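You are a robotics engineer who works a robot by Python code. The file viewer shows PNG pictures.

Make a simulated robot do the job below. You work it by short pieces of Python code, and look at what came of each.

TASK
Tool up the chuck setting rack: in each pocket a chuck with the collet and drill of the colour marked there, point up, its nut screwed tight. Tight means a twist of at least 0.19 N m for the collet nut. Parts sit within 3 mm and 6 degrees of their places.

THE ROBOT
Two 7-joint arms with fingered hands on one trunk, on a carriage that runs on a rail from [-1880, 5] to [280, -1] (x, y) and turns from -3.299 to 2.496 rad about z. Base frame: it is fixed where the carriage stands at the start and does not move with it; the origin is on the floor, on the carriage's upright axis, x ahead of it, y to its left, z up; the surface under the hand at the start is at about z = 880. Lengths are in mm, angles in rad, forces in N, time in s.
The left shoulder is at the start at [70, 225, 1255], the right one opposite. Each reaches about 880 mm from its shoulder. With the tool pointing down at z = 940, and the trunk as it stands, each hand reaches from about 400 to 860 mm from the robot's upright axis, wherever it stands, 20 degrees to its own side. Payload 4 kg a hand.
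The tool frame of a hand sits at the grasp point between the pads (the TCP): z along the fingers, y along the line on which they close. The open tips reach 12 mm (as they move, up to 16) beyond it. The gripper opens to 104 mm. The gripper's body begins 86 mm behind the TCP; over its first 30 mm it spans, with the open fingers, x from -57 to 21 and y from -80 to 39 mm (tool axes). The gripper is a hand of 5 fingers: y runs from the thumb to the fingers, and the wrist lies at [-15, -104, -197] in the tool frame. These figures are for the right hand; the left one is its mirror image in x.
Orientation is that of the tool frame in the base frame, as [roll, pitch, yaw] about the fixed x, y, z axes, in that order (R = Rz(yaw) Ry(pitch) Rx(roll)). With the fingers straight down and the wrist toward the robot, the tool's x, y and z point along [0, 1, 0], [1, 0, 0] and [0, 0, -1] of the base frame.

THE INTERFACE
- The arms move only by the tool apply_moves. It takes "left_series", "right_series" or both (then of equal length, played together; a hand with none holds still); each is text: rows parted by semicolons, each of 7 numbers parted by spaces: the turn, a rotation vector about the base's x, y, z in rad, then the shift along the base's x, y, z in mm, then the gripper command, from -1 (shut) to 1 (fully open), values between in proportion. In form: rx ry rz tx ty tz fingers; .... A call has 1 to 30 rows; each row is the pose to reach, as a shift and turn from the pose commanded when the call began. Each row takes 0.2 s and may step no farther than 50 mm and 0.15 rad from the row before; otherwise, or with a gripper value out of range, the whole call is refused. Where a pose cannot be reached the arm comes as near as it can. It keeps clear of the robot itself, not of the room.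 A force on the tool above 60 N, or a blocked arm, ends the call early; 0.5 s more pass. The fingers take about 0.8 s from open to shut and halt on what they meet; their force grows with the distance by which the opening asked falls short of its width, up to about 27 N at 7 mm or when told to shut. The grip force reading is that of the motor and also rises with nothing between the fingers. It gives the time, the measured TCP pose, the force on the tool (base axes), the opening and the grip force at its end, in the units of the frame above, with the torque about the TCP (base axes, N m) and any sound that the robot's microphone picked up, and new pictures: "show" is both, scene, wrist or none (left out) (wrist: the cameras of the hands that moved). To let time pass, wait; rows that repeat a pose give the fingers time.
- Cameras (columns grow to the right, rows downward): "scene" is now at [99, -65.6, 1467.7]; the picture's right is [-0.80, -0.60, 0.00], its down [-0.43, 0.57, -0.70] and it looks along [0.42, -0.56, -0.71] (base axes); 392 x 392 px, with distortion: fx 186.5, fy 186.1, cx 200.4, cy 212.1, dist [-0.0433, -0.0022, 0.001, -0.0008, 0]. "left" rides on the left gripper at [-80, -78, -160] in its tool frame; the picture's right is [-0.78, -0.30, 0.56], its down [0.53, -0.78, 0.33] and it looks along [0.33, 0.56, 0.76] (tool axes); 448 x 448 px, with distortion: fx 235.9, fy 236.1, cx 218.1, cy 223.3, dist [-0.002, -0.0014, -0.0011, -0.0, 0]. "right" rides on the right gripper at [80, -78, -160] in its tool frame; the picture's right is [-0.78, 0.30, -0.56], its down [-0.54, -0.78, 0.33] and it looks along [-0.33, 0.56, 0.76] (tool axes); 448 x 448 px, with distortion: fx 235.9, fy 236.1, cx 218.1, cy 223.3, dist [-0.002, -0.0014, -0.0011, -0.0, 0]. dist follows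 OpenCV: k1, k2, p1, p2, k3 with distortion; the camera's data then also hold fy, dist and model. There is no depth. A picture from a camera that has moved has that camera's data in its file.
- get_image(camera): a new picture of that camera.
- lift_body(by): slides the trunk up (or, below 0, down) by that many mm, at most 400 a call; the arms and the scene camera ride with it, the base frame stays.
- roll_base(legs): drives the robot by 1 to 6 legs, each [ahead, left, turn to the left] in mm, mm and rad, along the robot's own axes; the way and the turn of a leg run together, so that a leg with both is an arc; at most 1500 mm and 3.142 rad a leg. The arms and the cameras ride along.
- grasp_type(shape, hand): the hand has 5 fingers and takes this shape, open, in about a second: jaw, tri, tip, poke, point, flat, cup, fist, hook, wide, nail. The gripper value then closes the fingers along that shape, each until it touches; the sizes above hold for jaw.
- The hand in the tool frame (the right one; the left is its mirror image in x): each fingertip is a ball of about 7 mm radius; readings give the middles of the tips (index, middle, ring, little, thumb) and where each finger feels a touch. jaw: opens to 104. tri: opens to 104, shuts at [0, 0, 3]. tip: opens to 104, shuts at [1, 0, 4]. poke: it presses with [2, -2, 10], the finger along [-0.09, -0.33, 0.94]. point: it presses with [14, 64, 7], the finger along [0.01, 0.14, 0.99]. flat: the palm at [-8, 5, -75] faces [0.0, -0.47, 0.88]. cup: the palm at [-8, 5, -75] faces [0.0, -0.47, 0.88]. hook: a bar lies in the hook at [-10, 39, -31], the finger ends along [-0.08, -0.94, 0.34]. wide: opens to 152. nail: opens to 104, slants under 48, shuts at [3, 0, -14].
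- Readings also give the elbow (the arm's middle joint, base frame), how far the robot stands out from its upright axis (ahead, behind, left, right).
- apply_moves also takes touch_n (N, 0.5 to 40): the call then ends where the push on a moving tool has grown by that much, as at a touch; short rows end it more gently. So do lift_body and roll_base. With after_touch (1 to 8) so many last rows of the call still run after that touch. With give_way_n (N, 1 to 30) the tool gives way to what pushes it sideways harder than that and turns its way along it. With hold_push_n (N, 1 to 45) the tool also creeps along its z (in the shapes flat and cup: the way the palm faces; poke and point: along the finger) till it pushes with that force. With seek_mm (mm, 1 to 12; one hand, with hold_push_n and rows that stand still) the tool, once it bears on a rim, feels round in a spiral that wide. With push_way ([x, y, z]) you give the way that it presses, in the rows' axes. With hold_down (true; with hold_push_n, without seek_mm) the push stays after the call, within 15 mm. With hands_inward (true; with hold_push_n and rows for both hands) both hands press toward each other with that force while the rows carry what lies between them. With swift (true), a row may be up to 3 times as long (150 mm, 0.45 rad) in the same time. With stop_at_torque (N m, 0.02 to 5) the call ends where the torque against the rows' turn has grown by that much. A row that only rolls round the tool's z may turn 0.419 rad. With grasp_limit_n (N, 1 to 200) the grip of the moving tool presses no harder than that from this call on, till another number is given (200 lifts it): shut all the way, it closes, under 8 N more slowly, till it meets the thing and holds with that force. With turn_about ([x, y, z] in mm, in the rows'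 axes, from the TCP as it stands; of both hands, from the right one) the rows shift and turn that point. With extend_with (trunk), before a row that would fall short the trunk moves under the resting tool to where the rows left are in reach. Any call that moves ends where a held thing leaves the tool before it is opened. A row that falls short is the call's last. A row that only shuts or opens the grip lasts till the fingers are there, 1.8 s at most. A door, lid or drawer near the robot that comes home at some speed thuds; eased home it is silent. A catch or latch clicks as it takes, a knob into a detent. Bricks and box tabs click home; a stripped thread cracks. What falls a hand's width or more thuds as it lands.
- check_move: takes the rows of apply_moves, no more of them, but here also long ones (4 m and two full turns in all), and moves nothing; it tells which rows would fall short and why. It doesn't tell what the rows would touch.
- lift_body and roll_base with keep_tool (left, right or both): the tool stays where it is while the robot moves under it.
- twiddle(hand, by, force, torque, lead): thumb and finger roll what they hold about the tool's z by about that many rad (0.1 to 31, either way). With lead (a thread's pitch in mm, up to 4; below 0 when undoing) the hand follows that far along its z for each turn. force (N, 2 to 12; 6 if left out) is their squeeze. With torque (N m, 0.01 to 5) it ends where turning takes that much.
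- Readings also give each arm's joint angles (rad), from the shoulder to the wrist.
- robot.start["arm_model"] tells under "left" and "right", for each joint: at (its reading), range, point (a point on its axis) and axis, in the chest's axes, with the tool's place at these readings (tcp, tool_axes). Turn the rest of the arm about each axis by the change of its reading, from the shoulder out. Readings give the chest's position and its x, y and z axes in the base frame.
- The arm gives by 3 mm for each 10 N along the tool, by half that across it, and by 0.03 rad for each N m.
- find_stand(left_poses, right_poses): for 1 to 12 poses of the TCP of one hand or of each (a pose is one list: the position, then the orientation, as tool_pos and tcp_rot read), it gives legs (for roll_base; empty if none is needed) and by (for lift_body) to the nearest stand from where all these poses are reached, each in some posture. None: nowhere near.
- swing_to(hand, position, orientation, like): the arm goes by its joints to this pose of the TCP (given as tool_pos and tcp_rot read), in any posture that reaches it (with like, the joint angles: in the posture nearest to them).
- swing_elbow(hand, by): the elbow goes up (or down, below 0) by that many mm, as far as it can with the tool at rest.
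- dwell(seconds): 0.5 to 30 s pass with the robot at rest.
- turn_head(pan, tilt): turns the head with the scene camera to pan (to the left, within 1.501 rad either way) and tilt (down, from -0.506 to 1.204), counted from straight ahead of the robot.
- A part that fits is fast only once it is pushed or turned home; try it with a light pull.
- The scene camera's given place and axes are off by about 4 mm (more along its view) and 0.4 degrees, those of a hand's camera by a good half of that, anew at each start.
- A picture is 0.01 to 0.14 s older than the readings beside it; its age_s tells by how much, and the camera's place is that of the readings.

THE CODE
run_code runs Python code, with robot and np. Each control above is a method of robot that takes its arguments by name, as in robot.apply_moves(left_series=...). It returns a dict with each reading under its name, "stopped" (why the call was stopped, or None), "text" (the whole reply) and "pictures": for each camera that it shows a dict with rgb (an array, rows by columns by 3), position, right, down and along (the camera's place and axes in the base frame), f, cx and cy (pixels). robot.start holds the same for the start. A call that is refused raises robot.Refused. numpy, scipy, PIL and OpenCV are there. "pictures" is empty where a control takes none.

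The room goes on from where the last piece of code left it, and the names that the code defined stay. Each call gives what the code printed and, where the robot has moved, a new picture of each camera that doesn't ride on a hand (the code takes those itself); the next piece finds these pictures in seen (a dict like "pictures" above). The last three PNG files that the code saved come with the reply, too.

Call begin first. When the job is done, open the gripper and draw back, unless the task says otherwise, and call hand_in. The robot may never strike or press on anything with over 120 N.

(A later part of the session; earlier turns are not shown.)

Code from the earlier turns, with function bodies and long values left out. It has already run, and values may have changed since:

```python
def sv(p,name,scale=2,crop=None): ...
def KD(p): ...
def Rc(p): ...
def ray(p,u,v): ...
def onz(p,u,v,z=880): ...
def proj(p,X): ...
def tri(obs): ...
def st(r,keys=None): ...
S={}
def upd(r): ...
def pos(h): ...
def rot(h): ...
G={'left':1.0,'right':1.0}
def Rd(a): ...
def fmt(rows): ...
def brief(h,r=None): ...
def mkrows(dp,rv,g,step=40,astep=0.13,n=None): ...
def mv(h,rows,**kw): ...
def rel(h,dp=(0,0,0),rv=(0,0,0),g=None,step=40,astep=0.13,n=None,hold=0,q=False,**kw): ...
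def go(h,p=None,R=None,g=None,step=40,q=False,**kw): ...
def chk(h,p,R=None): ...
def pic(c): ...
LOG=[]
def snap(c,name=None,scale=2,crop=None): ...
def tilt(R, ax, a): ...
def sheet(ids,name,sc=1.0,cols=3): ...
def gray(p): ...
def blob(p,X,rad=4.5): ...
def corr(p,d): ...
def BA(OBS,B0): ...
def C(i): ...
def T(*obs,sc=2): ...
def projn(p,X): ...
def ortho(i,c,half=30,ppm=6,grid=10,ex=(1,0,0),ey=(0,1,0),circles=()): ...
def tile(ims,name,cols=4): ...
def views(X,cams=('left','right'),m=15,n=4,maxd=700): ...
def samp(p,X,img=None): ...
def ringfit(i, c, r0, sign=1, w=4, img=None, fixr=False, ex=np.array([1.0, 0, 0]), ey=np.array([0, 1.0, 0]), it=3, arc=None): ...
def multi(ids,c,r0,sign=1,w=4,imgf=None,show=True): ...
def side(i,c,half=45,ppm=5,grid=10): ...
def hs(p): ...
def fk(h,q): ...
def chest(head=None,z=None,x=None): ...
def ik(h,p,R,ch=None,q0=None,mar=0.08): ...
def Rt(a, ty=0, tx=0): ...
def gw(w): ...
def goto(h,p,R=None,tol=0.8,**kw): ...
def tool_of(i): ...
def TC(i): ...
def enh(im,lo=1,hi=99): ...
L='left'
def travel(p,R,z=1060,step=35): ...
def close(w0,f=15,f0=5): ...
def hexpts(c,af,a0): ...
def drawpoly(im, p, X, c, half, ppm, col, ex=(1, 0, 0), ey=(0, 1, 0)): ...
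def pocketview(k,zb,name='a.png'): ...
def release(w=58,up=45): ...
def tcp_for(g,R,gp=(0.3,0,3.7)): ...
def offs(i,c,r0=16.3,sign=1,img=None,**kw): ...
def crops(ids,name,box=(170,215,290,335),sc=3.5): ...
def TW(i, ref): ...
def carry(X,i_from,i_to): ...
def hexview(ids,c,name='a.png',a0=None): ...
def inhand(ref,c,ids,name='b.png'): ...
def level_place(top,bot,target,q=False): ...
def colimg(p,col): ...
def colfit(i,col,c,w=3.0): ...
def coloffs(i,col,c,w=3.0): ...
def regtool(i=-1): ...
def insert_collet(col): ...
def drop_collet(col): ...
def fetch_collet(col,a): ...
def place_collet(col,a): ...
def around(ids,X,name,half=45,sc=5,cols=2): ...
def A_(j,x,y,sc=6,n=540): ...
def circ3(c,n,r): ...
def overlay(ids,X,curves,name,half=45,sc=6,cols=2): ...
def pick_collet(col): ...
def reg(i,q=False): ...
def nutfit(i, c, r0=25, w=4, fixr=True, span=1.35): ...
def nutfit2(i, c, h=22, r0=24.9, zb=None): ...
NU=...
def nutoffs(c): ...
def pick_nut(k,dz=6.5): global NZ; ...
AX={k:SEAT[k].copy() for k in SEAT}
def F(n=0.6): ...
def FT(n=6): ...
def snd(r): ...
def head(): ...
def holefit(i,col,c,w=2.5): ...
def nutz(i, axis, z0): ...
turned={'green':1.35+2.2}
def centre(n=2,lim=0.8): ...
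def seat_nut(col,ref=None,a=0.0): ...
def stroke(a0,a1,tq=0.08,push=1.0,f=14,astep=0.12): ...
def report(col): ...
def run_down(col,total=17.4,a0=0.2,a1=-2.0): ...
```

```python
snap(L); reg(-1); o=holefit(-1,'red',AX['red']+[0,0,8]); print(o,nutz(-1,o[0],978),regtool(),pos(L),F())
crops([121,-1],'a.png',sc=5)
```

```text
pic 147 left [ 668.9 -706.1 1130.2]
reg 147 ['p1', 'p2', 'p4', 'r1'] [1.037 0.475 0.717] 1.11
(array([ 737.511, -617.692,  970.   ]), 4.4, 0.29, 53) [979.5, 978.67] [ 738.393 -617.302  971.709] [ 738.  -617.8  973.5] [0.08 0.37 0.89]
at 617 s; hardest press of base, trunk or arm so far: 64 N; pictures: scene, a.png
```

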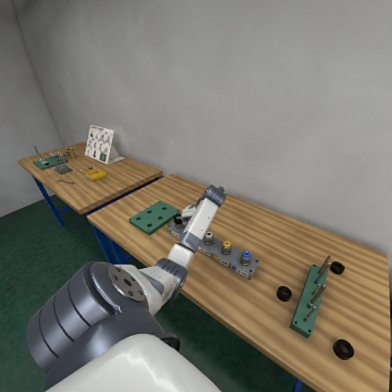

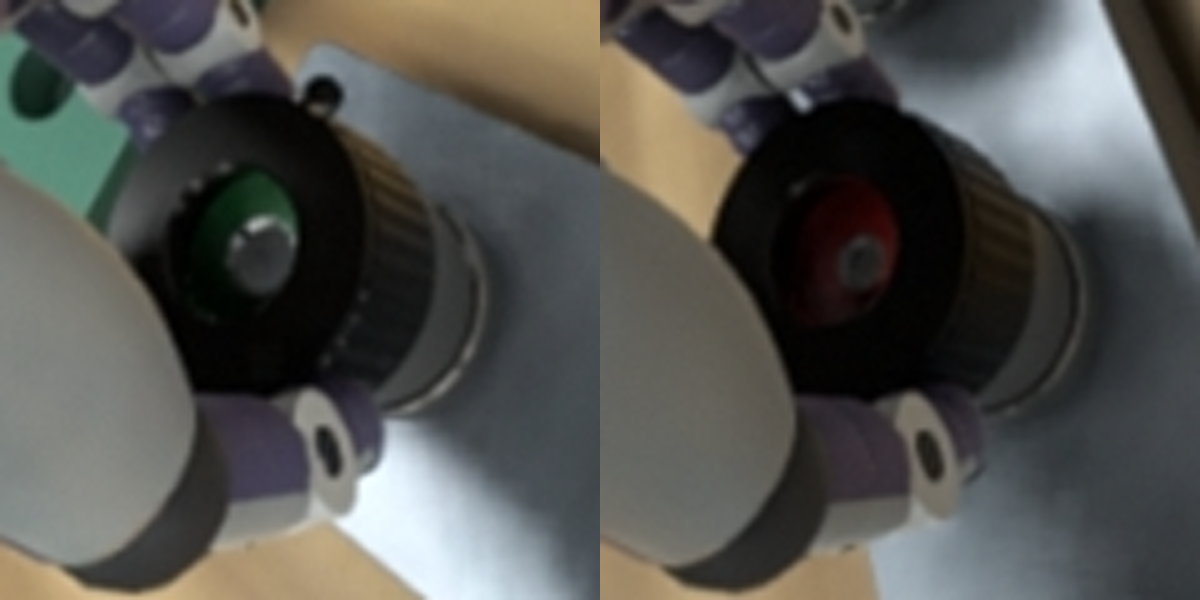

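```python
def preload():
    for k in range(5):
        f=F(0.5)
        if f[2]>2.5: break
        rel(L,[0,0,-0.8],q=True)
    print(centre(),pos(L)[2]-NZ)
def seat_nut(col,ref=None,a=0.0):
    travel(list(AX[col][:2])+[970+NZ+10],Rd(a),1030)
    snap(L); reg(-1); tp=regtool(); off=np.zeros(3)
    if ref:
        o=colfit(-1,ref,AX[ref]+[0,0,8]); print(o)
        if o[3]>40: off=(o[0]-AX[ref])*0.7
    e_=AX[col]+off-tp; print(e_); assert np.linalg.norm(e_[:2])<5
    rel(L,[e_[0],e_[1],0],q=True)
    for k in range(2):
        r=rel(L,[0,0,956+NZ-4-pos(L)[2]],step=2,touch_n=3,q=True)
        f=centre(); zb=pos(L)[2]-NZ; print('nut bottom',zb,f)
        if zb<957.5: break
    assert zb<959
    preload(); snap(L); reg(-1,True); o=holefit(-1,col,AX[col]+[0,0,8]); print(o,nutz(-1,o[0],978))
preload()
r=run_down('red')
crops([-3,-2,-1],'a.png')
```

```text
[-0.24 -0.44  2.83] 957.4276732356996
None []
pic 148 left [ 696.7 -513.6 1129.2]
red turned 2.11 hole [ 738.332 -617.972  970.   ] 56 nut top [978.55, 977.35] tcp [ 739.  -617.2  970.5] [ 0.   -1.21  2.77] [0.0, 0.01, 0.06] elbow [721.0, -226.0, 1094.8]
None [] [ 0.67 -0.13  1.96]
pic 149 left [ 697.  -512.3 1126.7]
red turned 4.32 hole [ 738.735 -617.33   970.   ] 57 nut top [978.17, 977.05] tcp [ 737.7 -617.8  969. ] [-1.62  1.38  0.23] [0.0, 0.02, 0.01] elbow [723.7, -222.7, 1097.3]
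None [] [ 0.74 -1.02  2.05]
pic 150 left [ 697.2 -513.5 1127.4]
red turned 6.53 hole [ 738.814 -616.824  970.   ] 61 nut top [977.72, 977.02] tcp [ 738.4 -618.   969.4] [-1.93  2.45 -0.36] [0.01, 0.02, 0.02] elbow [727.3, -224.2, 1100.8]
None [] [ 0.04 -0.38  3.45]
pic 151 left [ 695.7 -513.4 1126.4]
red turned 8.71 hole [ 739.099 -617.24   970.   ] 59 nut top [977.2, 976.35] tcp [ 738.  -616.8  967.5] [-2.47  2.43  1.58] [0.03, -0.01, 0.03] elbow [731.8, -219.7, 1103.8]
None [] [-0.11  0.25  3.01]
pic 152 left [ 696.9 -512.6 1126.2]
red turned 10.91 hole [ 738.414 -617.379  970.   ] 54 nut top [976.9, 975.95] tcp [ 738.  -617.   967.6] [-2.56  1.44  0.05] [-0.02, 0.06, 0.03] elbow [735.5, -217.8, 1109.7]
None [] [0.51 0.31 2.04]
pic 153 left [ 698.2 -514.3 1126. ]
red turned 13.12 hole [ 738.646 -617.126  970.   ] 55 nut top [976.57, 976.07] tcp [ 738.  -617.   967.5] [-2.62 -0.85  0.1 ] [-0.03, 0.06, 0.05] elbow [740.0, -217.3, 1111.7]
None [] [ 0.39 -0.1   1.61]
pic 154 left [ 696.8 -512.4 1124.6]
red turned 15.32 hole [ 738.194 -617.634  970.   ] 53 nut top [975.85, 974.72] tcp [ 737.8 -617.7  966.3] [-1.52  1.2   1.84] [-0.02, 0.01, 0.02] elbow [742.9, -217.0, 1111.9]
None [] [ 0.89 -0.3   2.08]
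pic 155 left [ 697.8 -513.4 1123.9]
red turned 17.4 hole [ 738.296 -615.948  970.   ] 51 nut top [975.35, 975.42] tcp [ 739.3 -617.5  966.2] [-3.34 -2.68  0.37] [-0.03, 0.01, 0.03] elbow [746.6, -214.1, 1121.7]
at 726 s; hardest press of base, trunk or arm so far: 64 N; pictures: scene, a.png
```

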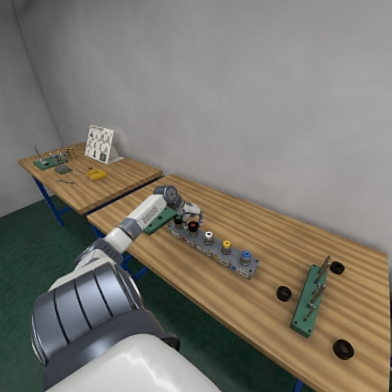

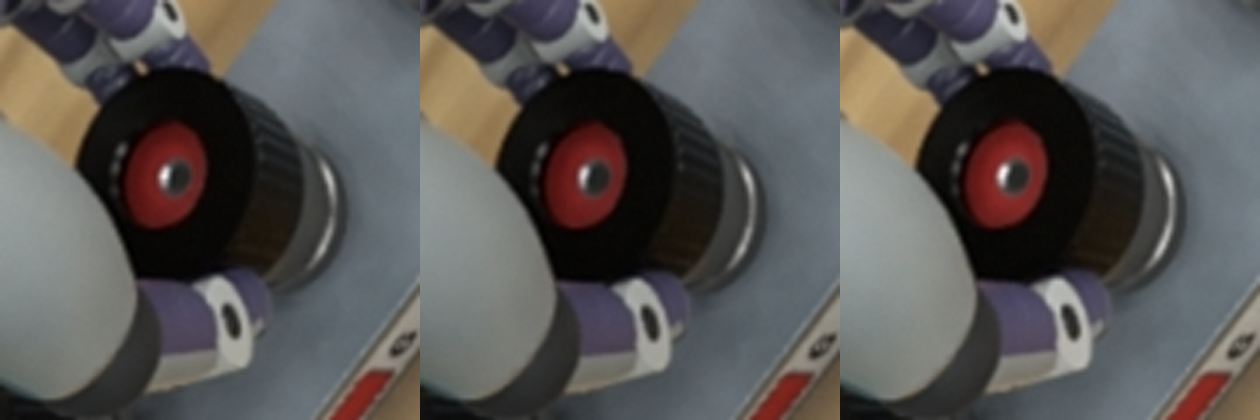

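```python
def leave():
    rel(L,g=gw(64),hold=1,q=True); rel(L,[0,0,45],step=15,q=True); rel(L,g=gw(70),q=True)
leave()
travel(NU[3]+[0,0,50],Rd(-1.75),1060)
snap(L,'b.png'); reg(-1)
pick_nut(3)
assert S['left_mean force'][2]<-0.6
travel([400,-560,1030],Rd(-1.5),1030)
seat_nut('white','yellow',0.0)
crops([-2,-1],'c.png',sc=5)
```

```text
[left] t=735.6 pos=[288.8, -590.8, 950.2] rot=[3.14, 0.003, -0.178] F=[-0.5, 0.2, 0.0] T=[-0.01, 0.01, -0.01] w=69.7 gf=0.1 stop=None {}
elbow [566.9, -312.0, 1044.4] [0.487, 0.44, -0.627, 1.845, 0.22, -1.478, 0.745]
pic 156 left [ 224.  -499.7 1109. ]
reg 156 ['r4', 's3', 's4'] [-0.545 -1.459  0.457] 0.68
[  1.814   1.139 -47.83 ] (array([ 291.558, -588.977,  902.   ]), np.float64(25.28), 0.15, 66)
[left] t=738.3 pos=[292.0, -589.6, 896.9] rot=[3.14, 0.003, -0.178] F=[0.6, 0.8, -0.4] T=[0.0, 0.0, 0.01] w=69.7 gf=0.0 stop=None {}
pic 157 left [ 227.1 -499.1 1056.3]
[ 0.954 -0.618  4.886] (array([ 293.936, -590.05 ,  902.   ]), np.float64(25.8), 0.13, 48)
[left] t=741.7 pos=[293.1, -589.9, 896.1] rot=[3.14, 0.003, -0.178] F=[-0.4, 0.1, -0.1] T=[-0.02, -0.04, 0.01] w=43.6 gf=4.0 stop=None {'left_touch': [[-8.4, 22.8, 3.9], [6.8, 23.2, 3.0], None, None, [0.2, -25.4, 2.8]]}
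[left] t=742.5 pos=[293.1, -590.1, 896.1] rot=[3.14, 0.003, -0.178] F=[0.0, -0.3, -0.7] T=[0.03, 0.05, -0.02] w=42.0 gf=13.9 stop=None {'left_touch': [[-8.0, 22.5, 4.1], [7.6, 23.6, 4.5], None, None, [-0.2, -24.8, 2.3]]}
[[-8.3, 27.7, 3.9], [9.1, 27.1, 4.1], [24.1, -4.7, -63.5], [37.4, -6.4, -69.9], [-0.2, -31.0, 2.9]]
pic 158 left [ 227.4 -500.6 1053.6]
TCP above nut bottom 15.365825928175127
[left] t=744.8 pos=[292.1, -589.9, 981.2] rot=[3.14, 0.003, -0.178] F=[0.0, 0.0, -1.2] T=[0.0, -0.02, -0.01] w=41.5 gf=14.5 stop=None {'left_touch': [[-8.1, 22.2, 3.9], [7.1, 22.8, 3.6], None, None, [-1.5, -24.7, 3.0]]}
[-0.09, 0.0, -1.57]
pic 159 left [ 227.1 -500.1 1139.1]
[left] t=747.7 pos=[400.9, -560.1, 1029.0] rot=[-3.136, -0.006, 0.07] F=[0.4, -0.2, -1.6] T=[0.0, 0.03, -0.05] w=41.5 gf=14.1 stop=None {'left_touch': [[-8.2, 23.3, 3.7], [7.6, 22.8, 4.4], None, None, [-1.2, -25.2, 2.5]]}
elbow [633.0, -298.8, 1065.3] [0.419, 0.627, -0.401, 2.15, 0.311, -1.778, 0.864]
[left] t=751.6 pos=[647.7, -616.7, 996.8] rot=[3.141, -0.001, 1.572] F=[1.1, -0.1, -2.1] T=[0.01, 0.01, 0.01] w=40.7 gf=13.8 stop=None {'left_touch': [[-8.0, 22.5, 3.8], [6.2, 22.8, 3.9], None, None, [-0.9, -24.7, 2.8]]}
elbow [723.2, -335.6, 1199.8] [0.834, 1.047, -0.901, 1.567, 0.686, -1.948, 2.115]
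pic 160 left [ 570.  -698.2 1155.6]
reg 160 ['p1', 'p2', 'p3', 'p4', 'r1'] [ 0.129 -0.064 -0.121] 0.98
(array([ 557.329, -617.231,  970.   ]), 5.32, 0.08, 72)
[  0.577  -0.125 -28.972]
nut bottom 956.8341740718249 [-0.41  0.48 -0.36]
[ 0.13 -0.33  3.27] 955.4341740718248
pic 161 left [ 569.8 -696.3 1130.6]
(array([ 645.818, -618.996,  970.   ]), 8.4, 0.38, 30) [981.9, 982.75]
at 762 s; hardest press of base, trunk or arm so far: 64 N; pictures: scene, b.png, a.png, c.png
```

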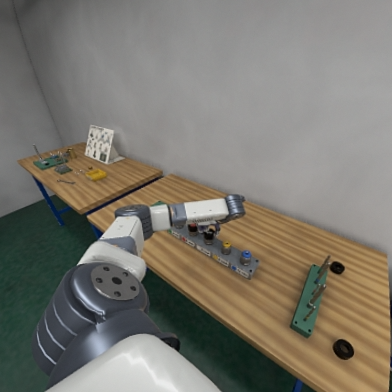

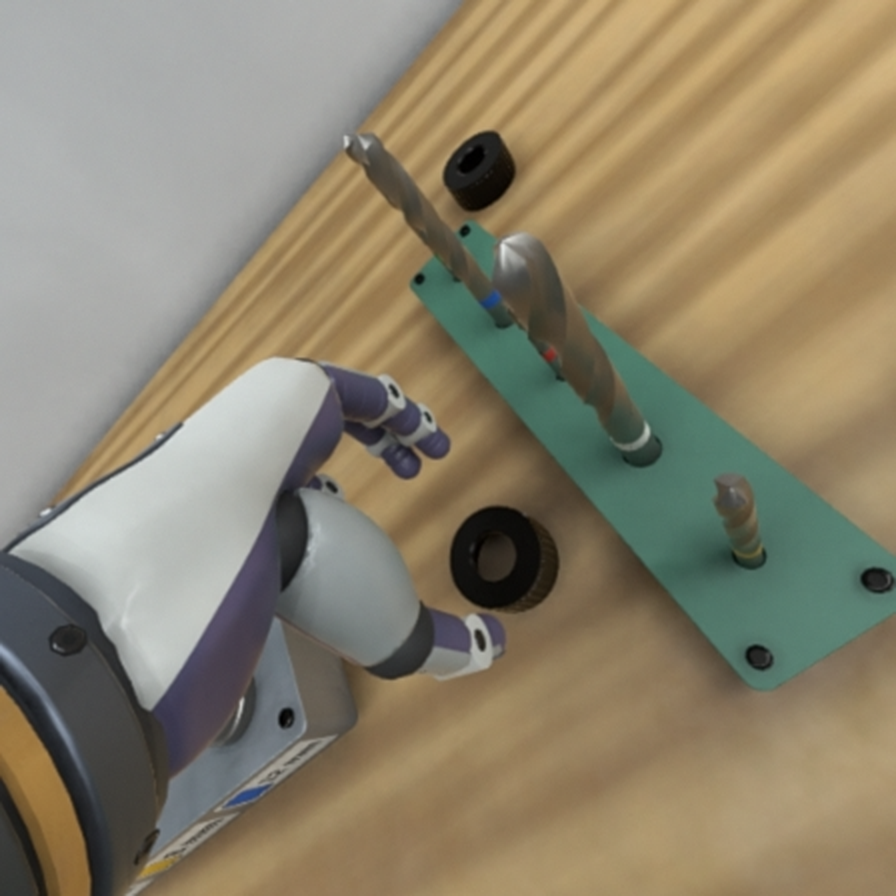

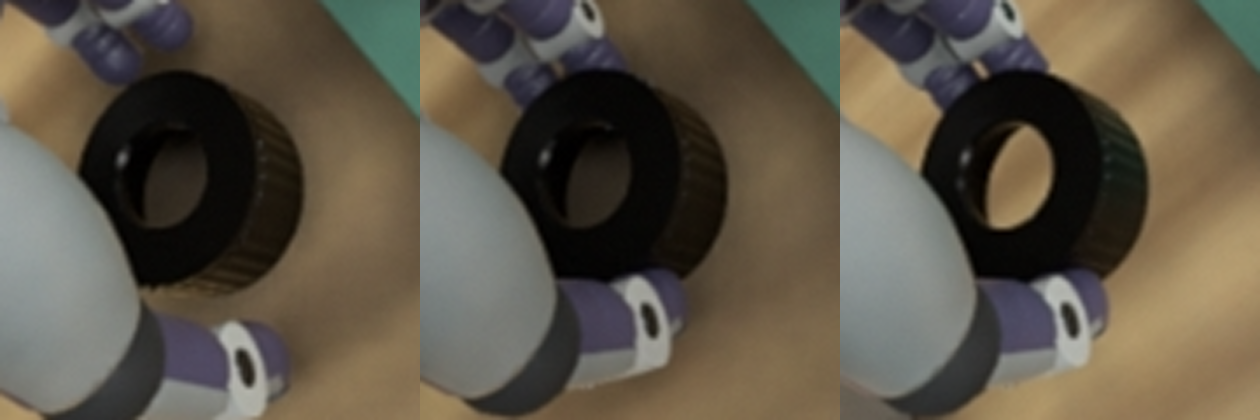

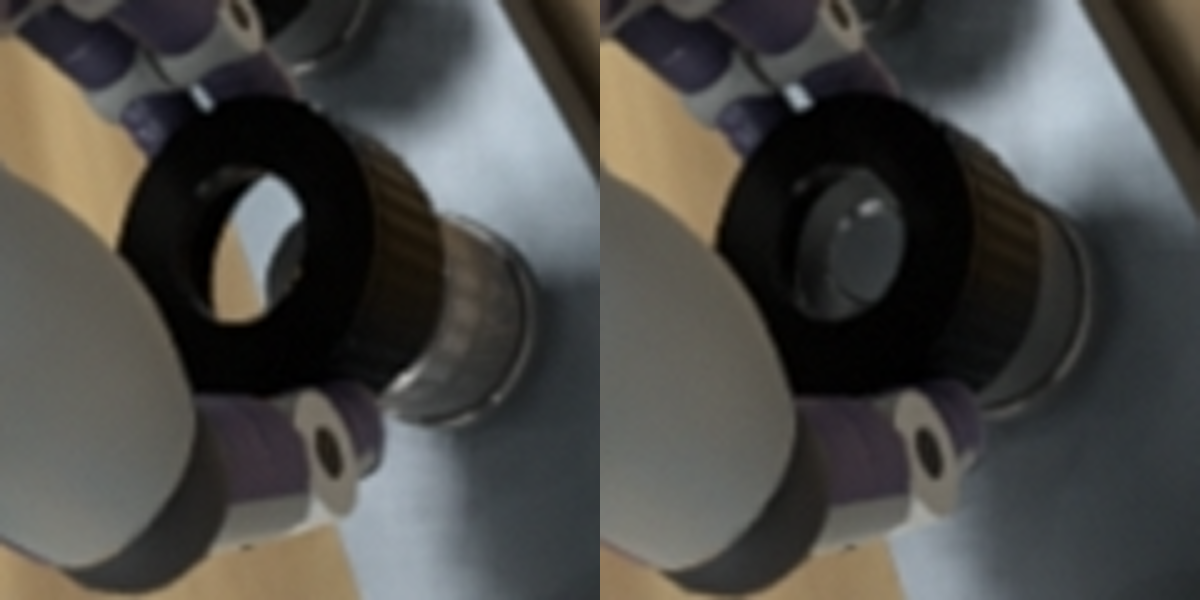

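```python
def report(col):
    snap(L); reg(-1,True); o=holefit(-1,col,AX[col]+[0,0,8]); z=nutz(-1,o[0],976.5); z2=nutz(-1,AX[col],976.5)
    print(col,'turned',round(turned[col],2),'hole',o[0][:2],o[3],'nut top',z,z2,'tcp',pos(L),F(0.5),S['left_torque'],'elbow',S['left_elbow'])
n0=len(LOG)
r=run_down('white',a0=-0.1,a1=-2.3)
crops([n0,-2,-1],'a.png')
```

```text
None []
pic 162 left [ 642.8 -505.8 1128. ]
white turned 2.29 hole [ 648.455 -615.648] 25 nut top [979.17, 979.15] [977.87, 977.02] tcp [ 650.  -617.1  970. ] [ 2.07 -3.08  2.13] [-0.06, 0.05, 0.06] elbow [791.2, -252.3, 1269.8]
None [] [0.34 0.   2.04]
pic 163 left [ 642.2 -505.  1128.2]
white turned 4.48 hole [ 649.513 -615.536] 24 nut top [981.37, 981.42] [980.0, 979.02] tcp [ 649.1 -616.7  969. ] [ 0.74 -3.36  1.51] [0.0, 0.03, 0.03] elbow [795.2, -250.6, 1268.3]
None [] [-0.11  0.77  2.39]
pic 164 left [ 641.4 -505.9 1126.3]
white turned 6.68 hole [ 648.615 -617.069] 30 nut top [978.0, 977.1] [978.25, 977.82] tcp [ 649.5 -618.   968.4] [ 1.21 -2.95  2.37] [-0.05, 0.01, 0.03] elbow [793.9, -251.4, 1267.1]
None [] [ 0.57 -0.25  1.88]
pic 165 left [ 641.5 -506.  1125.8]
white turned 8.88 hole [ 648.553 -616.803] 33 nut top [977.3, 976.45] [977.25, 976.57] tcp [ 649.4 -616.7  967.8] [ 1.1  -2.98  2.25] [-0.01, 0.06, 0.05] elbow [792.5, -254.7, 1273.0]
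None [] [ 0.59 -0.38  1.84]
pic 166 left [ 641.7 -504.7 1125.7]
white turned 11.08 hole [ 649.207 -617.799] 30 nut top [977.07, 975.67] [978.07, 978.07] tcp [ 649.1 -617.   966.8] [ 0.06 -3.53  0.53] [0.0, 0.01, 0.03] elbow [792.6, -250.8, 1269.1]
None [] [ 0.8  -0.23  2.07]
pic 167 left [ 641.6 -507.2 1125.9]
white turned 13.28 hole [ 649.177 -616.831] 37 nut top [976.2, 975.2] [976.27, 975.22] tcp [ 649.4 -617.2  966.4] [ 1.36 -4.17  2.44] [-0.02, 0.0, 0.07] elbow [794.1, -253.2, 1269.3]
None [] [0.32 0.1  2.2 ]
pic 168 left [ 641.9 -508.  1125.8]
white turned 15.48 hole [ 648.617 -617.56 ] 37 nut top [975.75, 974.5] [976.6, 976.15] tcp [ 648.1 -617.   965.4] [ 0.78 -3.85  0.33] [-0.01, 0.01, 0.03] elbow [791.3, -251.8, 1270.7]
None [] [ 0.34 -0.56  2.19]
pic 169 left [ 641.8 -505.5 1125.5]
white turned 17.41 hole [ 649.086 -616.559] 30 nut top [978.42, 978.37] [978.02, 977.72] tcp [ 648.  -616.7  965.1] [ 1.88 -2.59  2.33] [-0.04, 0.01, 0.02] elbow [789.8, -255.5, 1271.1]
at 862 s; hardest press of base, trunk or arm so far: 64 N; pictures: scene, a.png
```

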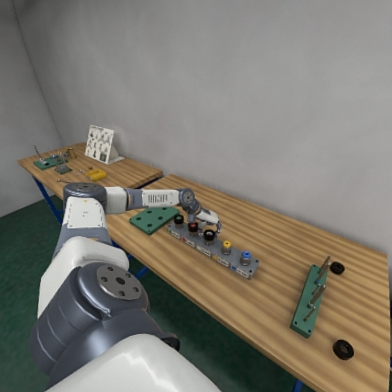

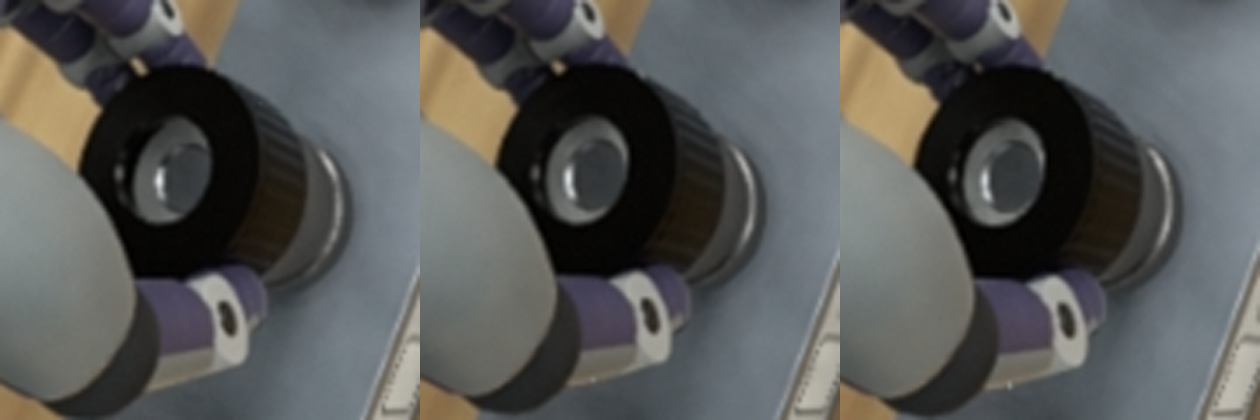

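```python
leave()
travel([330,-450,1100],Rd(-2.0),1100)
travel([83,-517,1100],Rd(-2.1),1100)
print(ik(L,NU[5]+[0,0,-6],Rd(-2.1)))
go(L,NU[5]+[0,0,50],Rd(-2.1),step=20); print(S['left_elbow'])
snap(L,'b.png'); reg(-1)
```

```text
[left] t=870.2 pos=[331.3, -451.4, 1100.3] rot=[3.141, -0.004, -0.43] F=[0.6, 0.0, 0.0] T=[-0.03, 0.01, 0.02] w=68.0 gf=0.1 stop=None {}
elbow [698.3, -369.1, 1218.2] [1.049, 0.977, -1.066, 2.475, 0.836, -1.58, 1.141]
[left] t=872.9 pos=[84.6, -516.7, 1101.0] rot=[3.138, 0.008, -0.529] F=[-0.5, -0.2, 0.4] T=[0.02, 0.0, 0.02] w=68.0 gf=0.1 stop=None {}
elbow [459.8, -450.3, 1208.1] [1.23, 0.23, -1.234, 1.761, 0.7, -1.566, 1.063]
(array([ 0.948,  0.225, -1.441,  1.526,  0.393, -1.197,  1.123]), np.float64(0.022348457045444733), array([[ 411.974, -107.28 , 1313.96 ],
       [ 479.784, -124.654, 1313.939],
       [ 481.739, -208.553, 1256.013],
       [ 466.44 , -404.479, 1120.315],
       [ 365.506, -425.386, 1103.91 ],
       [ 148.357, -434.903, 1093.263],
       [ 131.641, -463.479, 1049.366]]))
[left] t=874.9 pos=[83.8, -516.2, 951.4] rot=[3.138, 0.0, -0.531] F=[0.7, 0.3, 0.5] T=[0.01, 0.02, 0.03] w=68.0 gf=0.2 stop=None {}
[466.7, -417.5, 1138.9]
pic 170 left [  52.7 -409.6 1110.3]
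reg 170 ['s1', 's2'] [-1.676 -0.792 -0.65 ] 0.59
at 875 s; hardest press of base, trunk or arm so far: 64 N; pictures: scene, b.png
```

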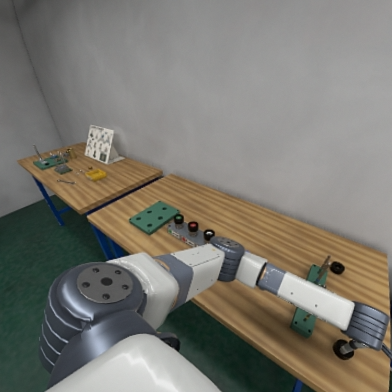

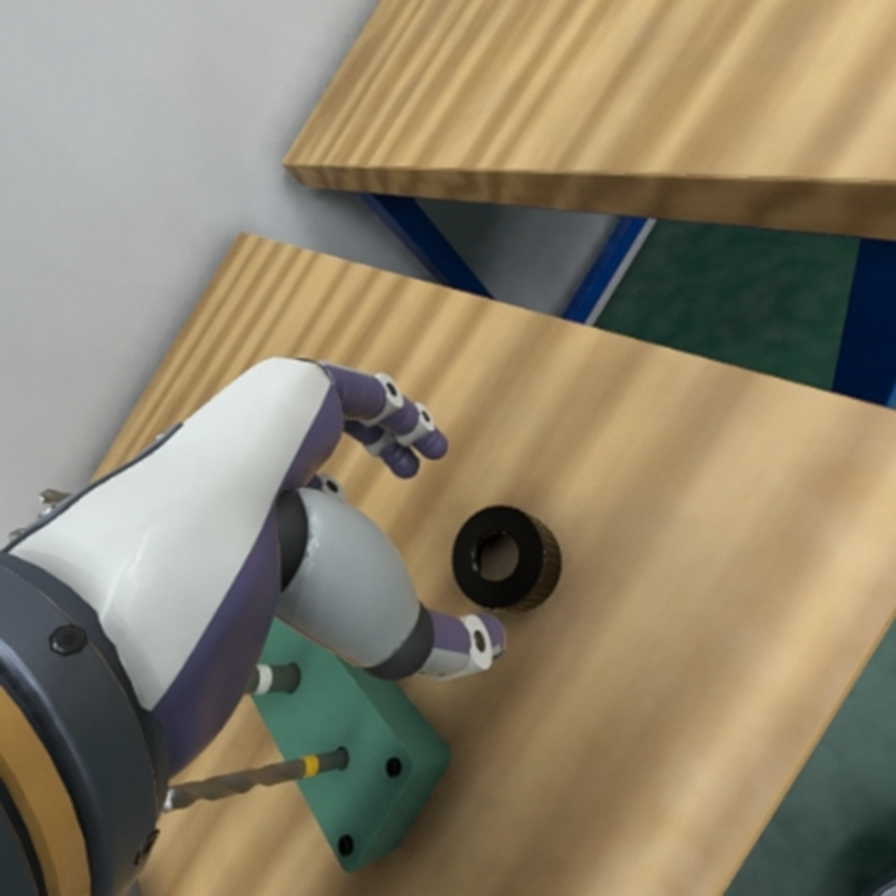

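```python
pick_nut(5)
assert S['left_mean force'][2]<-0.6
travel([90,-470,1100],Rd(-2.1),1100)
travel([400,-480,1100],Rd(-1.5),1100)
print(chk(L,[557,-617,1030],Rd(-0.3)))
seat_nut('yellow','blue',-0.3)
crops([-2,-1],'c.png',sc=5)
```

```text
[  1.675   0.445 -49.577] (array([  85.448, -517.224,  902.   ]), np.float64(25.49), 0.14, 63)
[left] t=877.6 pos=[83.1, -517.2, 894.2] rot=[3.138, 0.0, -0.531] F=[-0.1, -1.2, -0.2] T=[0.02, -0.04, -0.01] w=68.0 gf=0.0 stop=None {}
pic 171 left [  53.6 -408.8 1052.7]
[1.07  0.28  8.215] (array([  85.701, -516.316,  902.   ]), np.float64(25.76), 0.12, 46)
[left] t=880.7 pos=[85.5, -515.3, 895.0] rot=[3.14, 0.0, -0.53] F=[-0.7, 0.0, 0.0] T=[-0.01, 0.0, 0.02] w=44.1 gf=4.5 stop=None {'left_touch': [[-7.1, 22.6, 3.9], [7.2, 23.3, 4.2], None, None, [1.3, -24.7, 2.9]]}
[left] t=881.5 pos=[85.4, -515.4, 894.9] rot=[3.14, 0.0, -0.53] F=[0.1, 0.4, 0.4] T=[0.02, 0.01, 0.0] w=42.2 gf=13.4 stop=None {'left_touch': [[-8.0, 22.9, 3.8], [6.3, 22.6, 4.3], None, None, [0.9, -24.8, 3.2]]}
[[-8.2, 26.3, 4.8], [7.8, 27.9, 4.5], [24.7, -5.1, -63.8], [37.6, -7.2, -69.6], [-0.8, -29.6, 3.5]]
pic 172 left [  53.9 -408.2 1054.4]
TCP above nut bottom 15.284585759573929
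[left] t=884.0 pos=[83.5, -515.7, 982.8] rot=[3.139, -0.001, -0.53] F=[0.0, -0.1, -0.7] T=[-0.01, -0.02, 0.0] w=42.4 gf=14.1 stop=None {'left_touch': [[-8.1, 23.3, 3.9], [7.5, 23.5, 4.3], None, None, [0.8, -25.2, 3.0]]}
[0.16, -0.05, -1.2]
pic 173 left [  53.8 -407.9 1141.6]
[left] t=886.9 pos=[88.8, -468.3, 1100.1] rot=[3.137, -0.001, -0.53] F=[0.2, 0.7, -1.7] T=[0.0, 0.03, -0.01] w=41.9 gf=14.7 stop=None {'left_touch': [[-7.7, 23.8, 4.1], [6.8, 22.7, 3.6], None, None, [1.2, -25.3, 3.1]]}
elbow [456.0, -441.3, 1199.4] [1.208, 0.22, -1.25, 1.902, 0.674, -1.676, 1.161]
[left] t=889.9 pos=[400.4, -480.6, 1100.9] rot=[3.139, 0.0, 0.073] F=[0.0, -0.2, -1.4] T=[0.02, -0.02, 0.01] w=41.9 gf=14.0 stop=None {'left_touch': [[-7.5, 23.6, 3.6], [7.1, 23.1, 3.7], None, None, [-0.2, -25.3, 3.1]]}
elbow [719.1, -351.2, 1218.2] [0.984, 1.045, -0.991, 2.452, 0.763, -1.805, 1.461]
every row is in reach
left fingertips at the last pose, as now bent (base frame): [[579.0, -635.0, 1026.0], [585.0, -619.0, 1026.0], [559.0, -593.0, 1095.0], [562.0, -581.0, 1100.0], [527.0, -610.0, 1027.0]]
[left] t=893.2 pos=[556.1, -617.4, 995.2] rot=[3.139, -0.003, 1.264] F=[-0.2, -0.5, -1.5] T=[-0.02, 0.01, 0.03] w=39.2 gf=14.5 stop=None {'left_touch': [[-6.8, 23.8, 4.1], [6.9, 23.9, 4.0], None, None, [0.1, -23.3, 3.7]]}
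elbow [696.4, -354.6, 1188.9] [0.867, 0.949, -0.977, 1.71, 0.616, -1.946, 2.023]
pic 174 left [ 456.4 -671.9 1152.3]
reg 174 ['p1', 'p2', 'p4', 'r1', 'r3', 'r4'] [0.751 0.199 0.177] 0.51
(array([ 466.825, -617.016,  970.   ]), 7.46, 0.08, 72)
[  1.153   0.051 -26.44 ]
nut bottom 958.015414240426 [ 0.3  -0.46  0.64]
nut bottom 958.015414240426 [0.33 0.08 0.33]
[ 0.54 -0.14  3.92] 957.7154142404261
pic 175 left [ 458.5 -670.9 1131.8]
(array([ 558.78 , -617.874,  970.   ]), 5.4, 0.5, 34) [979.1, 977.65]
at 905 s; hardest press of base, trunk or arm so far: 64 N; pictures: scene, a.png, c.png
```

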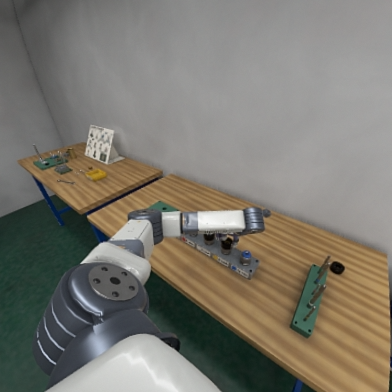

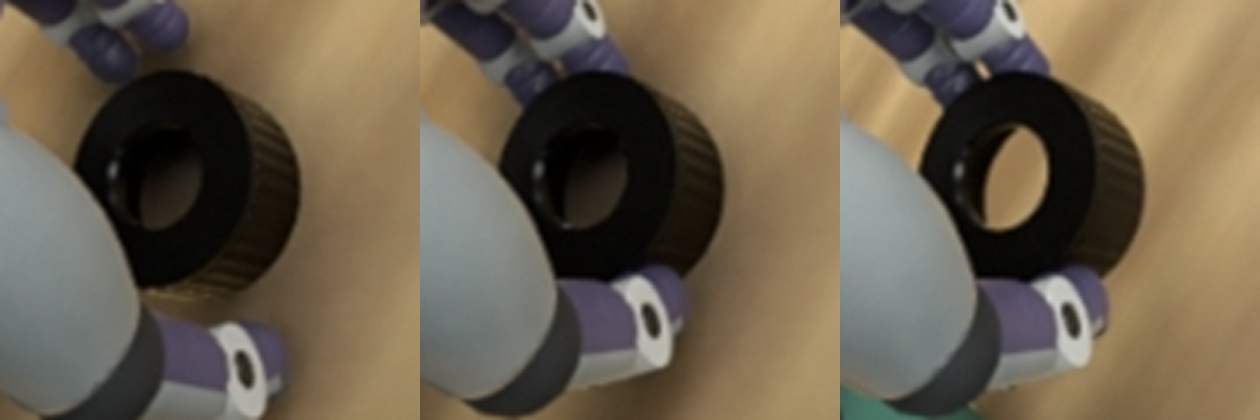

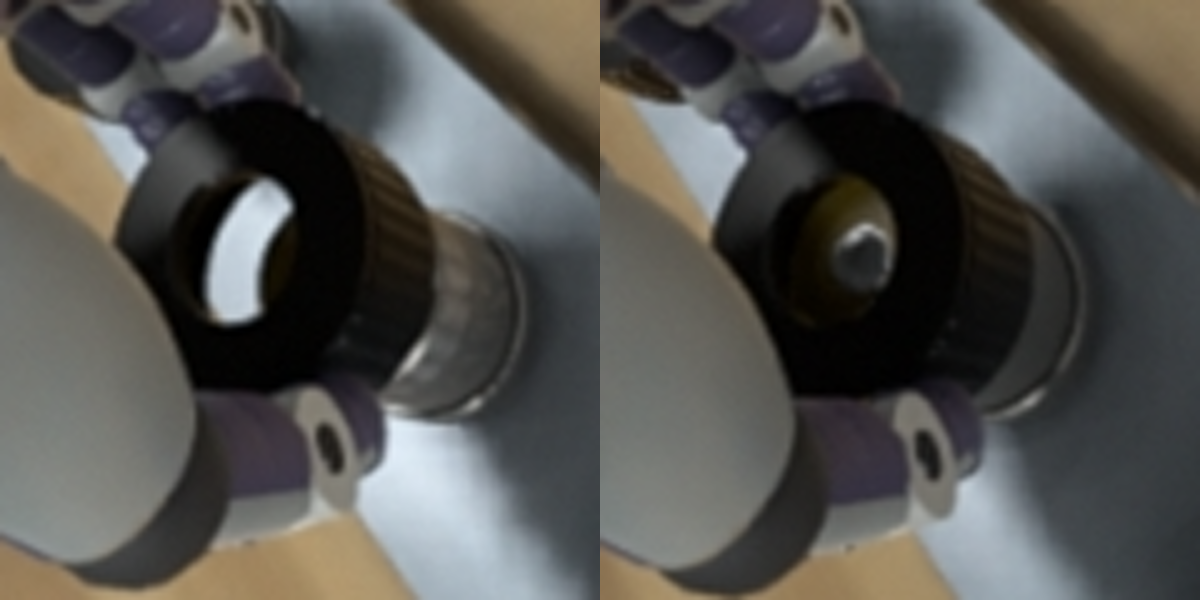

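```python
n0=len(LOG)
r=run_down('yellow',a0=-0.4,a1=-2.6)
crops([n0,-2,-1],'a.png')
```

```text
None []
pic 176 left [ 583.5 -507.5 1129.6]
yellow turned 2.29 hole [ 559.201 -617.081] 40 nut top [978.4, 977.3] [978.02, 977.17] tcp [ 557.9 -616.7  972.2] [1.11 2.23 2.56] [-0.02, -0.01, -0.02] elbow [772.2, -284.2, 1244.7]
None [] [ 0.83 -0.55  2.15]
pic 177 left [ 581.5 -505.8 1128.2]
yellow turned 4.49 hole [ 557.772 -617.874] 44 nut top [977.4, 975.72] [978.25, 977.45] tcp [ 557.9 -616.3  970.5] [2.23 1.45 2.15] [0.06, -0.01, 0.03] elbow [774.7, -285.3, 1248.9]
None [] [ 0.68 -0.38  2.22]
pic 178 left [ 583.6 -507.1 1127.7]
yellow turned 6.69 hole [ 557.833 -617.3  ] 37 nut top [976.42, 975.15] [976.82, 975.85] tcp [ 558.1 -616.3  969.5] [2.26 1.58 1.84] [0.02, 0.02, 0.04] elbow [771.5, -288.4, 1248.2]
None [] [ 0.56 -0.45  1.95]
pic 179 left [ 582.8 -505.9 1126.5]
yellow turned 8.89 hole [ 558.125 -617.41 ] 42 nut top [976.15, 974.7] [976.47, 975.65] tcp [ 557.  -615.3  968.9] [1.58 1.54 1.92] [0.01, 0.0, 0.03] elbow [772.9, -288.7, 1247.8]
None [] [1.65 0.23 2.21]
pic 180 left [ 583.3 -507.9 1126.6]
yellow turned 11.09 hole [ 557.875 -617.649] 40 nut top [975.7, 974.25] [976.42, 975.65] tcp [ 559.2 -616.6  968.7] [ 2.09 -2.44  2.04] [0.02, 0.0, 0.06] elbow [772.2, -288.8, 1253.7]
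None [] [ 0.92 -0.2   2.61]
pic 181 left [ 582.7 -507.7 1126.2]
yellow turned 13.27 hole [ 557.818 -618.625] 41 nut top [975.45, 973.42] [977.12, 976.82] tcp [ 559.5 -617.7  968.6] [ 1.41 -2.12  3.  ] [0.03, -0.06, 0.04] elbow [770.9, -289.2, 1254.7]
None [] [ 0.22 -0.75  2.19]
pic 182 left [ 583.3 -507.  1125.8]
yellow turned 15.47 hole [ 557.997 -617.653] 41 nut top [974.75, 972.9] [975.5, 974.37] tcp [ 559.  -615.3  967.9] [ 0.47 -0.6   2.61] [0.02, -0.03, 0.02] elbow [770.4, -290.7, 1255.3]
None [] [ 0.74 -0.04  1.89]
pic 183 left [ 584.2 -507.5 1126.1]
yellow turned 17.4 hole [ 559.648 -617.713] 34 nut top [975.22, 973.35] [975.5, 974.57] tcp [ 558.5 -616.7  967.3] [ 1.26 -1.93  0.99] [-0.01, 0.03, 0.05] elbow [774.3, -289.0, 1255.8]
at 1006 s; hardest press of base, trunk or arm so far: 64 N; pictures: scene, a.png
```

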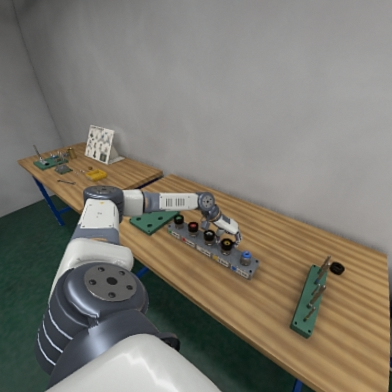

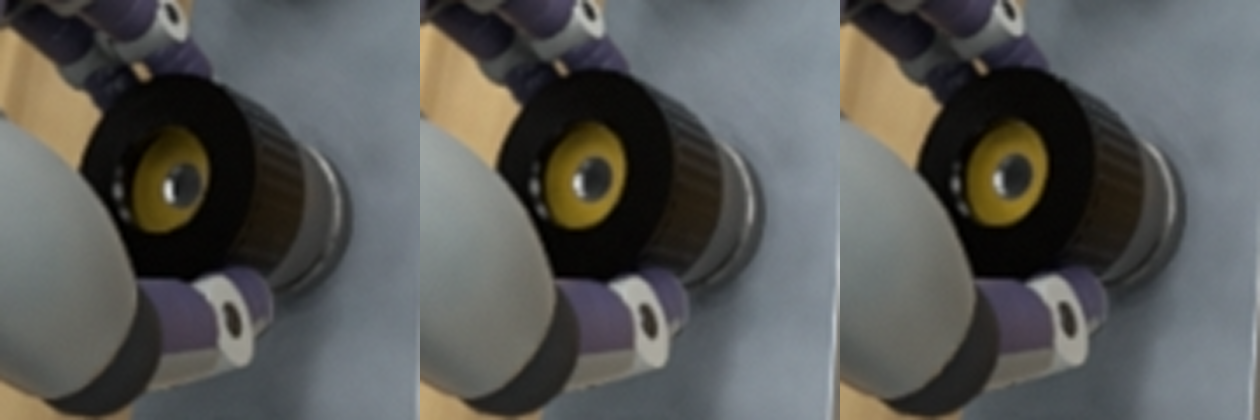

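```python
leave()
travel([330,-540,1140],Rd(-1.4),1140)
DT={'yellow':[207,-527.,998],'white':[207,-582.,1040],'red':[207,-637.,974],'blue':[207,-692.,1031],'green':[207,-747.,1014]}
def segd(P,a,b):
    t=np.clip((P-a)@(b-a)/((b-a)@(b-a)),0,1); return np.linalg.norm(P-a-t*(b-a))
for x in (-50,0,60):
    for hd in (-2.2,-2.5):
        for a in (-1.1,-1.4):
            q,e_,P=ik(L,NU[4]+[0,0,-6],Rd(a),chest(hd,1312,x),q0=[0.8,0.8,-0.9,1.5,0.6,-1.4,1.0])
            print(x,hd,a,round(e_,1),np.round(q,2),'elbow',np.round(P[3]),'wrist',np.round(P[5]),'clear',round(min(segd(np.array(t),P[3],P[5]) for t in DT.values())))
```

```text
[left] t=1014.3 pos=[330.3, -541.5, 1139.8] rot=[-3.138, -0.002, 0.172] F=[-0.3, 0.7, 1.0] T=[0.04, -0.06, -0.04] w=67.7 gf=0.0 stop=None {}
elbow [641.7, -422.3, 1268.0] [1.365, 0.791, -1.25, 2.155, 0.883, -1.864, 1.585]
-50 -2.2 -1.1 0.0 [ 0.66  1.01 -0.74  1.04  0.58 -1.04  1.2 ] elbow [ 243. -458. 1169.] wrist [ 109. -740. 1093.] clear 98
-50 -2.2 -1.4 0.0 [ 0.61  1.08 -0.75  1.06  0.75 -0.84  0.89] elbow [ 263. -451. 1180.] wrist [ 141. -734. 1093.] clear 89
-50 -2.5 -1.1 0.0 [ 0.14  1.52 -0.81  1.2   0.95 -0.72  1.58] elbow [ 217. -504. 1282.] wrist [ 110. -740. 1093.] clear 121
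-50 -2.5 -1.4 0.0 [ 0.1   1.58 -0.89  1.2   1.04 -0.44  1.33] elbow [ 221. -503. 1300.] wrist [ 141. -734. 1093.] clear 100
0 -2.2 -1.1 0.0 [ 0.71  0.93 -0.75  1.03  0.51 -1.11  1.24] elbow [ 264. -467. 1159.] wrist [ 109. -740. 1093.] clear 90
0 -2.2 -1.4 0.0 [ 0.67  1.   -0.77  1.07  0.66 -0.92  0.96] elbow [ 289. -460. 1168.] wrist [ 141. -734. 1093.] clear 86
0 -2.5 -1.1 0.2 [ 0.2   1.43 -0.72  1.23  0.84 -0.88  1.57] elbow [ 258. -506. 1256.] wrist [ 110. -740. 1093.] clear 115
0 -2.5 -1.4 0.0 [ 0.17  1.51 -0.82  1.24  0.93 -0.59  1.36] elbow [ 265. -505. 1279.] wrist [ 141. -734. 1093.] clear 98
60 -2.2 -1.1 0.2 [ 0.79  0.81 -0.79  0.99  0.44 -1.18  1.28] elbow [ 284. -477. 1150.] wrist [ 110. -740. 1093.] clear 86
60 -2.2 -1.4 0.1 [ 0.74  0.89 -0.79  1.05  0.57 -0.99  1.01] elbow [ 312. -471. 1156.] wrist [ 141. -734. 1093.] clear 82
60 -2.5 -1.1 0.0 [ 0.34  1.31 -0.7   1.23  0.73 -1.04  1.55] elbow [ 294. -511. 1221.] wrist [ 109. -740. 1093.] clear 107
60 -2.5 -1.4 0.0 [ 0.27  1.39 -0.74  1.26  0.81 -0.78  1.34] elbow [ 310. -509. 1245.] wrist [ 141. -734. 1093.] clear 94
at 1014 s; hardest press of base, trunk or arm so far: 64 N; pictures: scene
```

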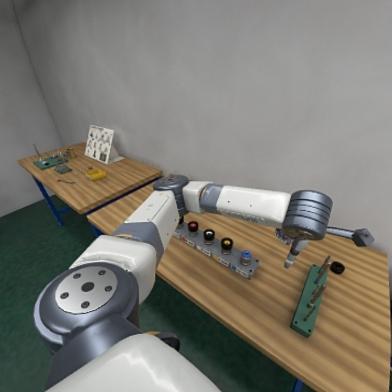

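```python
def base_to(x,hd,keep=True):
    c=np.array(S['chest position']); A=np.array(S['chest axes']); h=np.arctan2(A[0][1],A[0][0])
    dx=x-c[0]; legs=[]
    if abs(dx)>5: legs.append([dx*np.cos(h),-dx*np.sin(h),0])
    if abs(hd-h)>0.02: legs.append([0,0,hd-h])
    r=upd(robot.roll_base(legs=legs,**({'keep_tool':'left'} if keep else {})))
    A=np.array(S['chest axes']); print(r['stopped'],S['chest position'],np.arctan2(A[0][1],A[0][0]),pos(L),S['left_elbow'],pos('right'))
base_to(-50,-2.45)
upd(robot.turn_head(pan=0.9,tilt=0.75))
travel([130,-760,1120],Rd(-1.15),1140)
travel(NU[4]+[0,0,50],Rd(-1.15),1100)
snap(L,'b.png'); reg(-1)
```

```text
None [-53.1, 0.2, 1317.3] -2.219077590386842 [ 330.7 -541.2 1140.2] [415.3, -128.1, 1384.4] [-532.1  -80.1 1356.2]
[left] t=1030.6 pos=[130.3, -760.7, 1120.1] rot=[3.14, 0.003, 0.422] F=[0.2, 0.2, 0.2] T=[0.0, -0.01, -0.02] w=67.7 gf=0.1 stop=None {}
elbow [326.5, -430.0, 1302.9] [1.152, 1.492, -1.117, 1.695, 0.923, -1.419, 1.3]
[left] t=1033.7 pos=[144.3, -839.7, 951.2] rot=[-3.139, 0.0, 0.421] F=[-0.4, -0.6, 0.6] T=[-0.01, 0.02, -0.02] w=67.8 gf=0.0 stop=None {}
elbow [262.1, -471.0, 1247.3] [0.967, 1.218, -1.243, 1.164, 0.838, -0.988, 1.281]
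pic 184 left [  39.3 -804.3 1111.9]
reg 184 ['s3', 's4'] [-0.292 -0.321 -0.575] 0.96
at 1034 s; hardest press of base, trunk or arm so far: 64 N; pictures: scene, b.png
```

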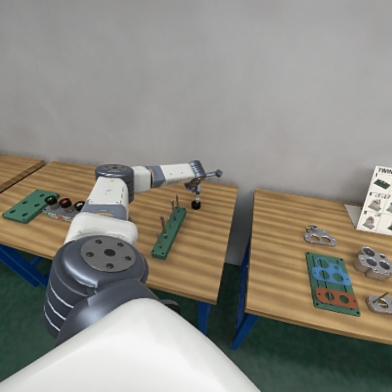

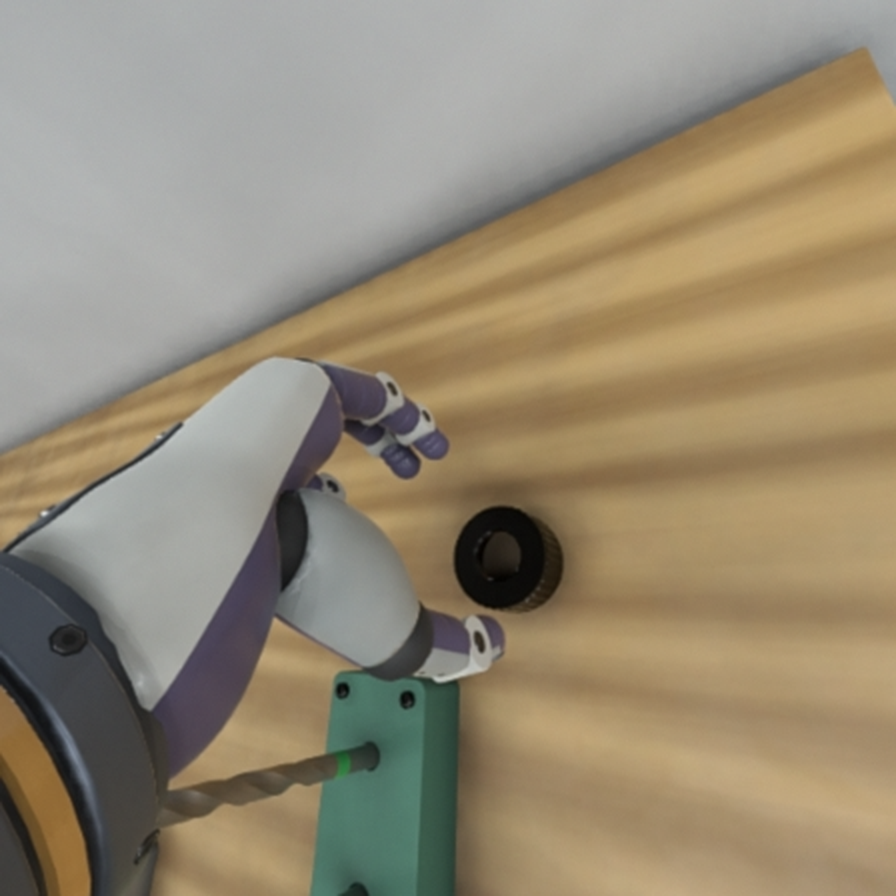

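```python
pick_nut(4)
assert S['left_mean force'][2]<-0.6
travel([200,-760,1120],Rd(-1.15),1120)
travel([330,-640,1120],Rd(-1.15),1120)
base_to(200,-2.0)
```

```text
[ -0.102   2.05  -50.653] (array([ 144.728, -838.848,  902.   ]), np.float64(25.46), 0.13, 66)
[left] t=1036.4 pos=[143.5, -839.2, 896.1] rot=[-3.139, 0.0, 0.421] F=[0.6, -0.8, -0.2] T=[0.02, 0.04, -0.02] w=67.8 gf=0.0 stop=None {}
pic 185 left [  37.9 -802.  1055.6]
[0.64  0.872 5.555] (array([ 144.182, -837.792,  902.   ]), np.float64(25.73), 0.1, 50)
[left] t=1039.5 pos=[144.7, -837.1, 895.7] rot=[-3.141, 0.0, 0.421] F=[0.5, -0.9, -0.6] T=[-0.02, -0.04, 0.01] w=44.0 gf=3.9 stop=None {'left_touch': [[-8.5, 23.6, 3.9], [6.1, 23.3, 3.7], None, None, [-1.2, -24.6, 3.2]]}
[left] t=1040.4 pos=[144.7, -837.1, 895.9] rot=[-3.141, 0.0, 0.421] F=[-1.1, -1.1, 0.1] T=[-0.02, 0.01, 0.02] w=41.4 gf=13.6 stop=None {'left_touch': [[-8.6, 22.7, 3.4], [7.4, 22.6, 3.9], None, None, [-0.4, -25.2, 3.1]]}
[[-9.3, 28.1, 4.3], [8.5, 27.3, 3.7], [24.6, -4.9, -65.5], [36.8, -5.0, -70.4], [0.0, -30.1, 3.2]]
pic 186 left [  39.6 -799.6 1054.5]
TCP above nut bottom 15.716992672938204
[left] t=1042.7 pos=[145.1, -838.9, 980.1] rot=[-3.139, 0.0, 0.421] F=[-0.4, -0.4, -2.0] T=[0.02, -0.04, -0.01] w=40.9 gf=14.5 stop=None {'left_touch': [[-8.7, 22.8, 3.7], [7.4, 22.4, 3.8], None, None, [0.2, -25.8, 3.9]]}
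[-0.22, 0.24, -1.62]
pic 187 left [  38.7 -801.4 1139.5]
[left] t=1046.0 pos=[200.6, -761.4, 1119.7] rot=[3.141, 0.0, 0.42] F=[-0.6, 0.3, -1.8] T=[-0.01, -0.01, -0.01] w=40.6 gf=14.0 stop=None {'left_touch': [[-8.3, 22.8, 4.0], [7.0, 22.3, 3.9], None, None, [-0.7, -24.6, 3.1]]}
elbow [355.8, -396.6, 1323.5] [1.169, 1.635, -1.187, 1.658, 0.998, -1.276, 1.194]
[left] t=1048.4 pos=[330.5, -640.3, 1119.4] rot=[3.141, 0.0, 0.42] F=[-0.1, 0.0, -1.5] T=[0.0, 0.0, 0.03] w=40.2 gf=13.9 stop=None {'left_touch': [[-8.7, 22.8, 4.3], [7.1, 23.1, 3.9], None, None, [-0.9, -24.3, 2.8]]}
elbow [413.4, -244.5, 1384.0] [1.173, 2.152, -1.395, 1.932, 1.136, -0.97, 1.096]
None [198.1, -1.1, 1317.1] -1.9996003381880247 [ 331.2 -639.2 1120. ] [595.4, -414.9, 1277.6] [-253.8 -183.2 1356.5]
at 1056 s; hardest press of base, trunk or arm so far: 64 N; pictures: scene, a.png
```

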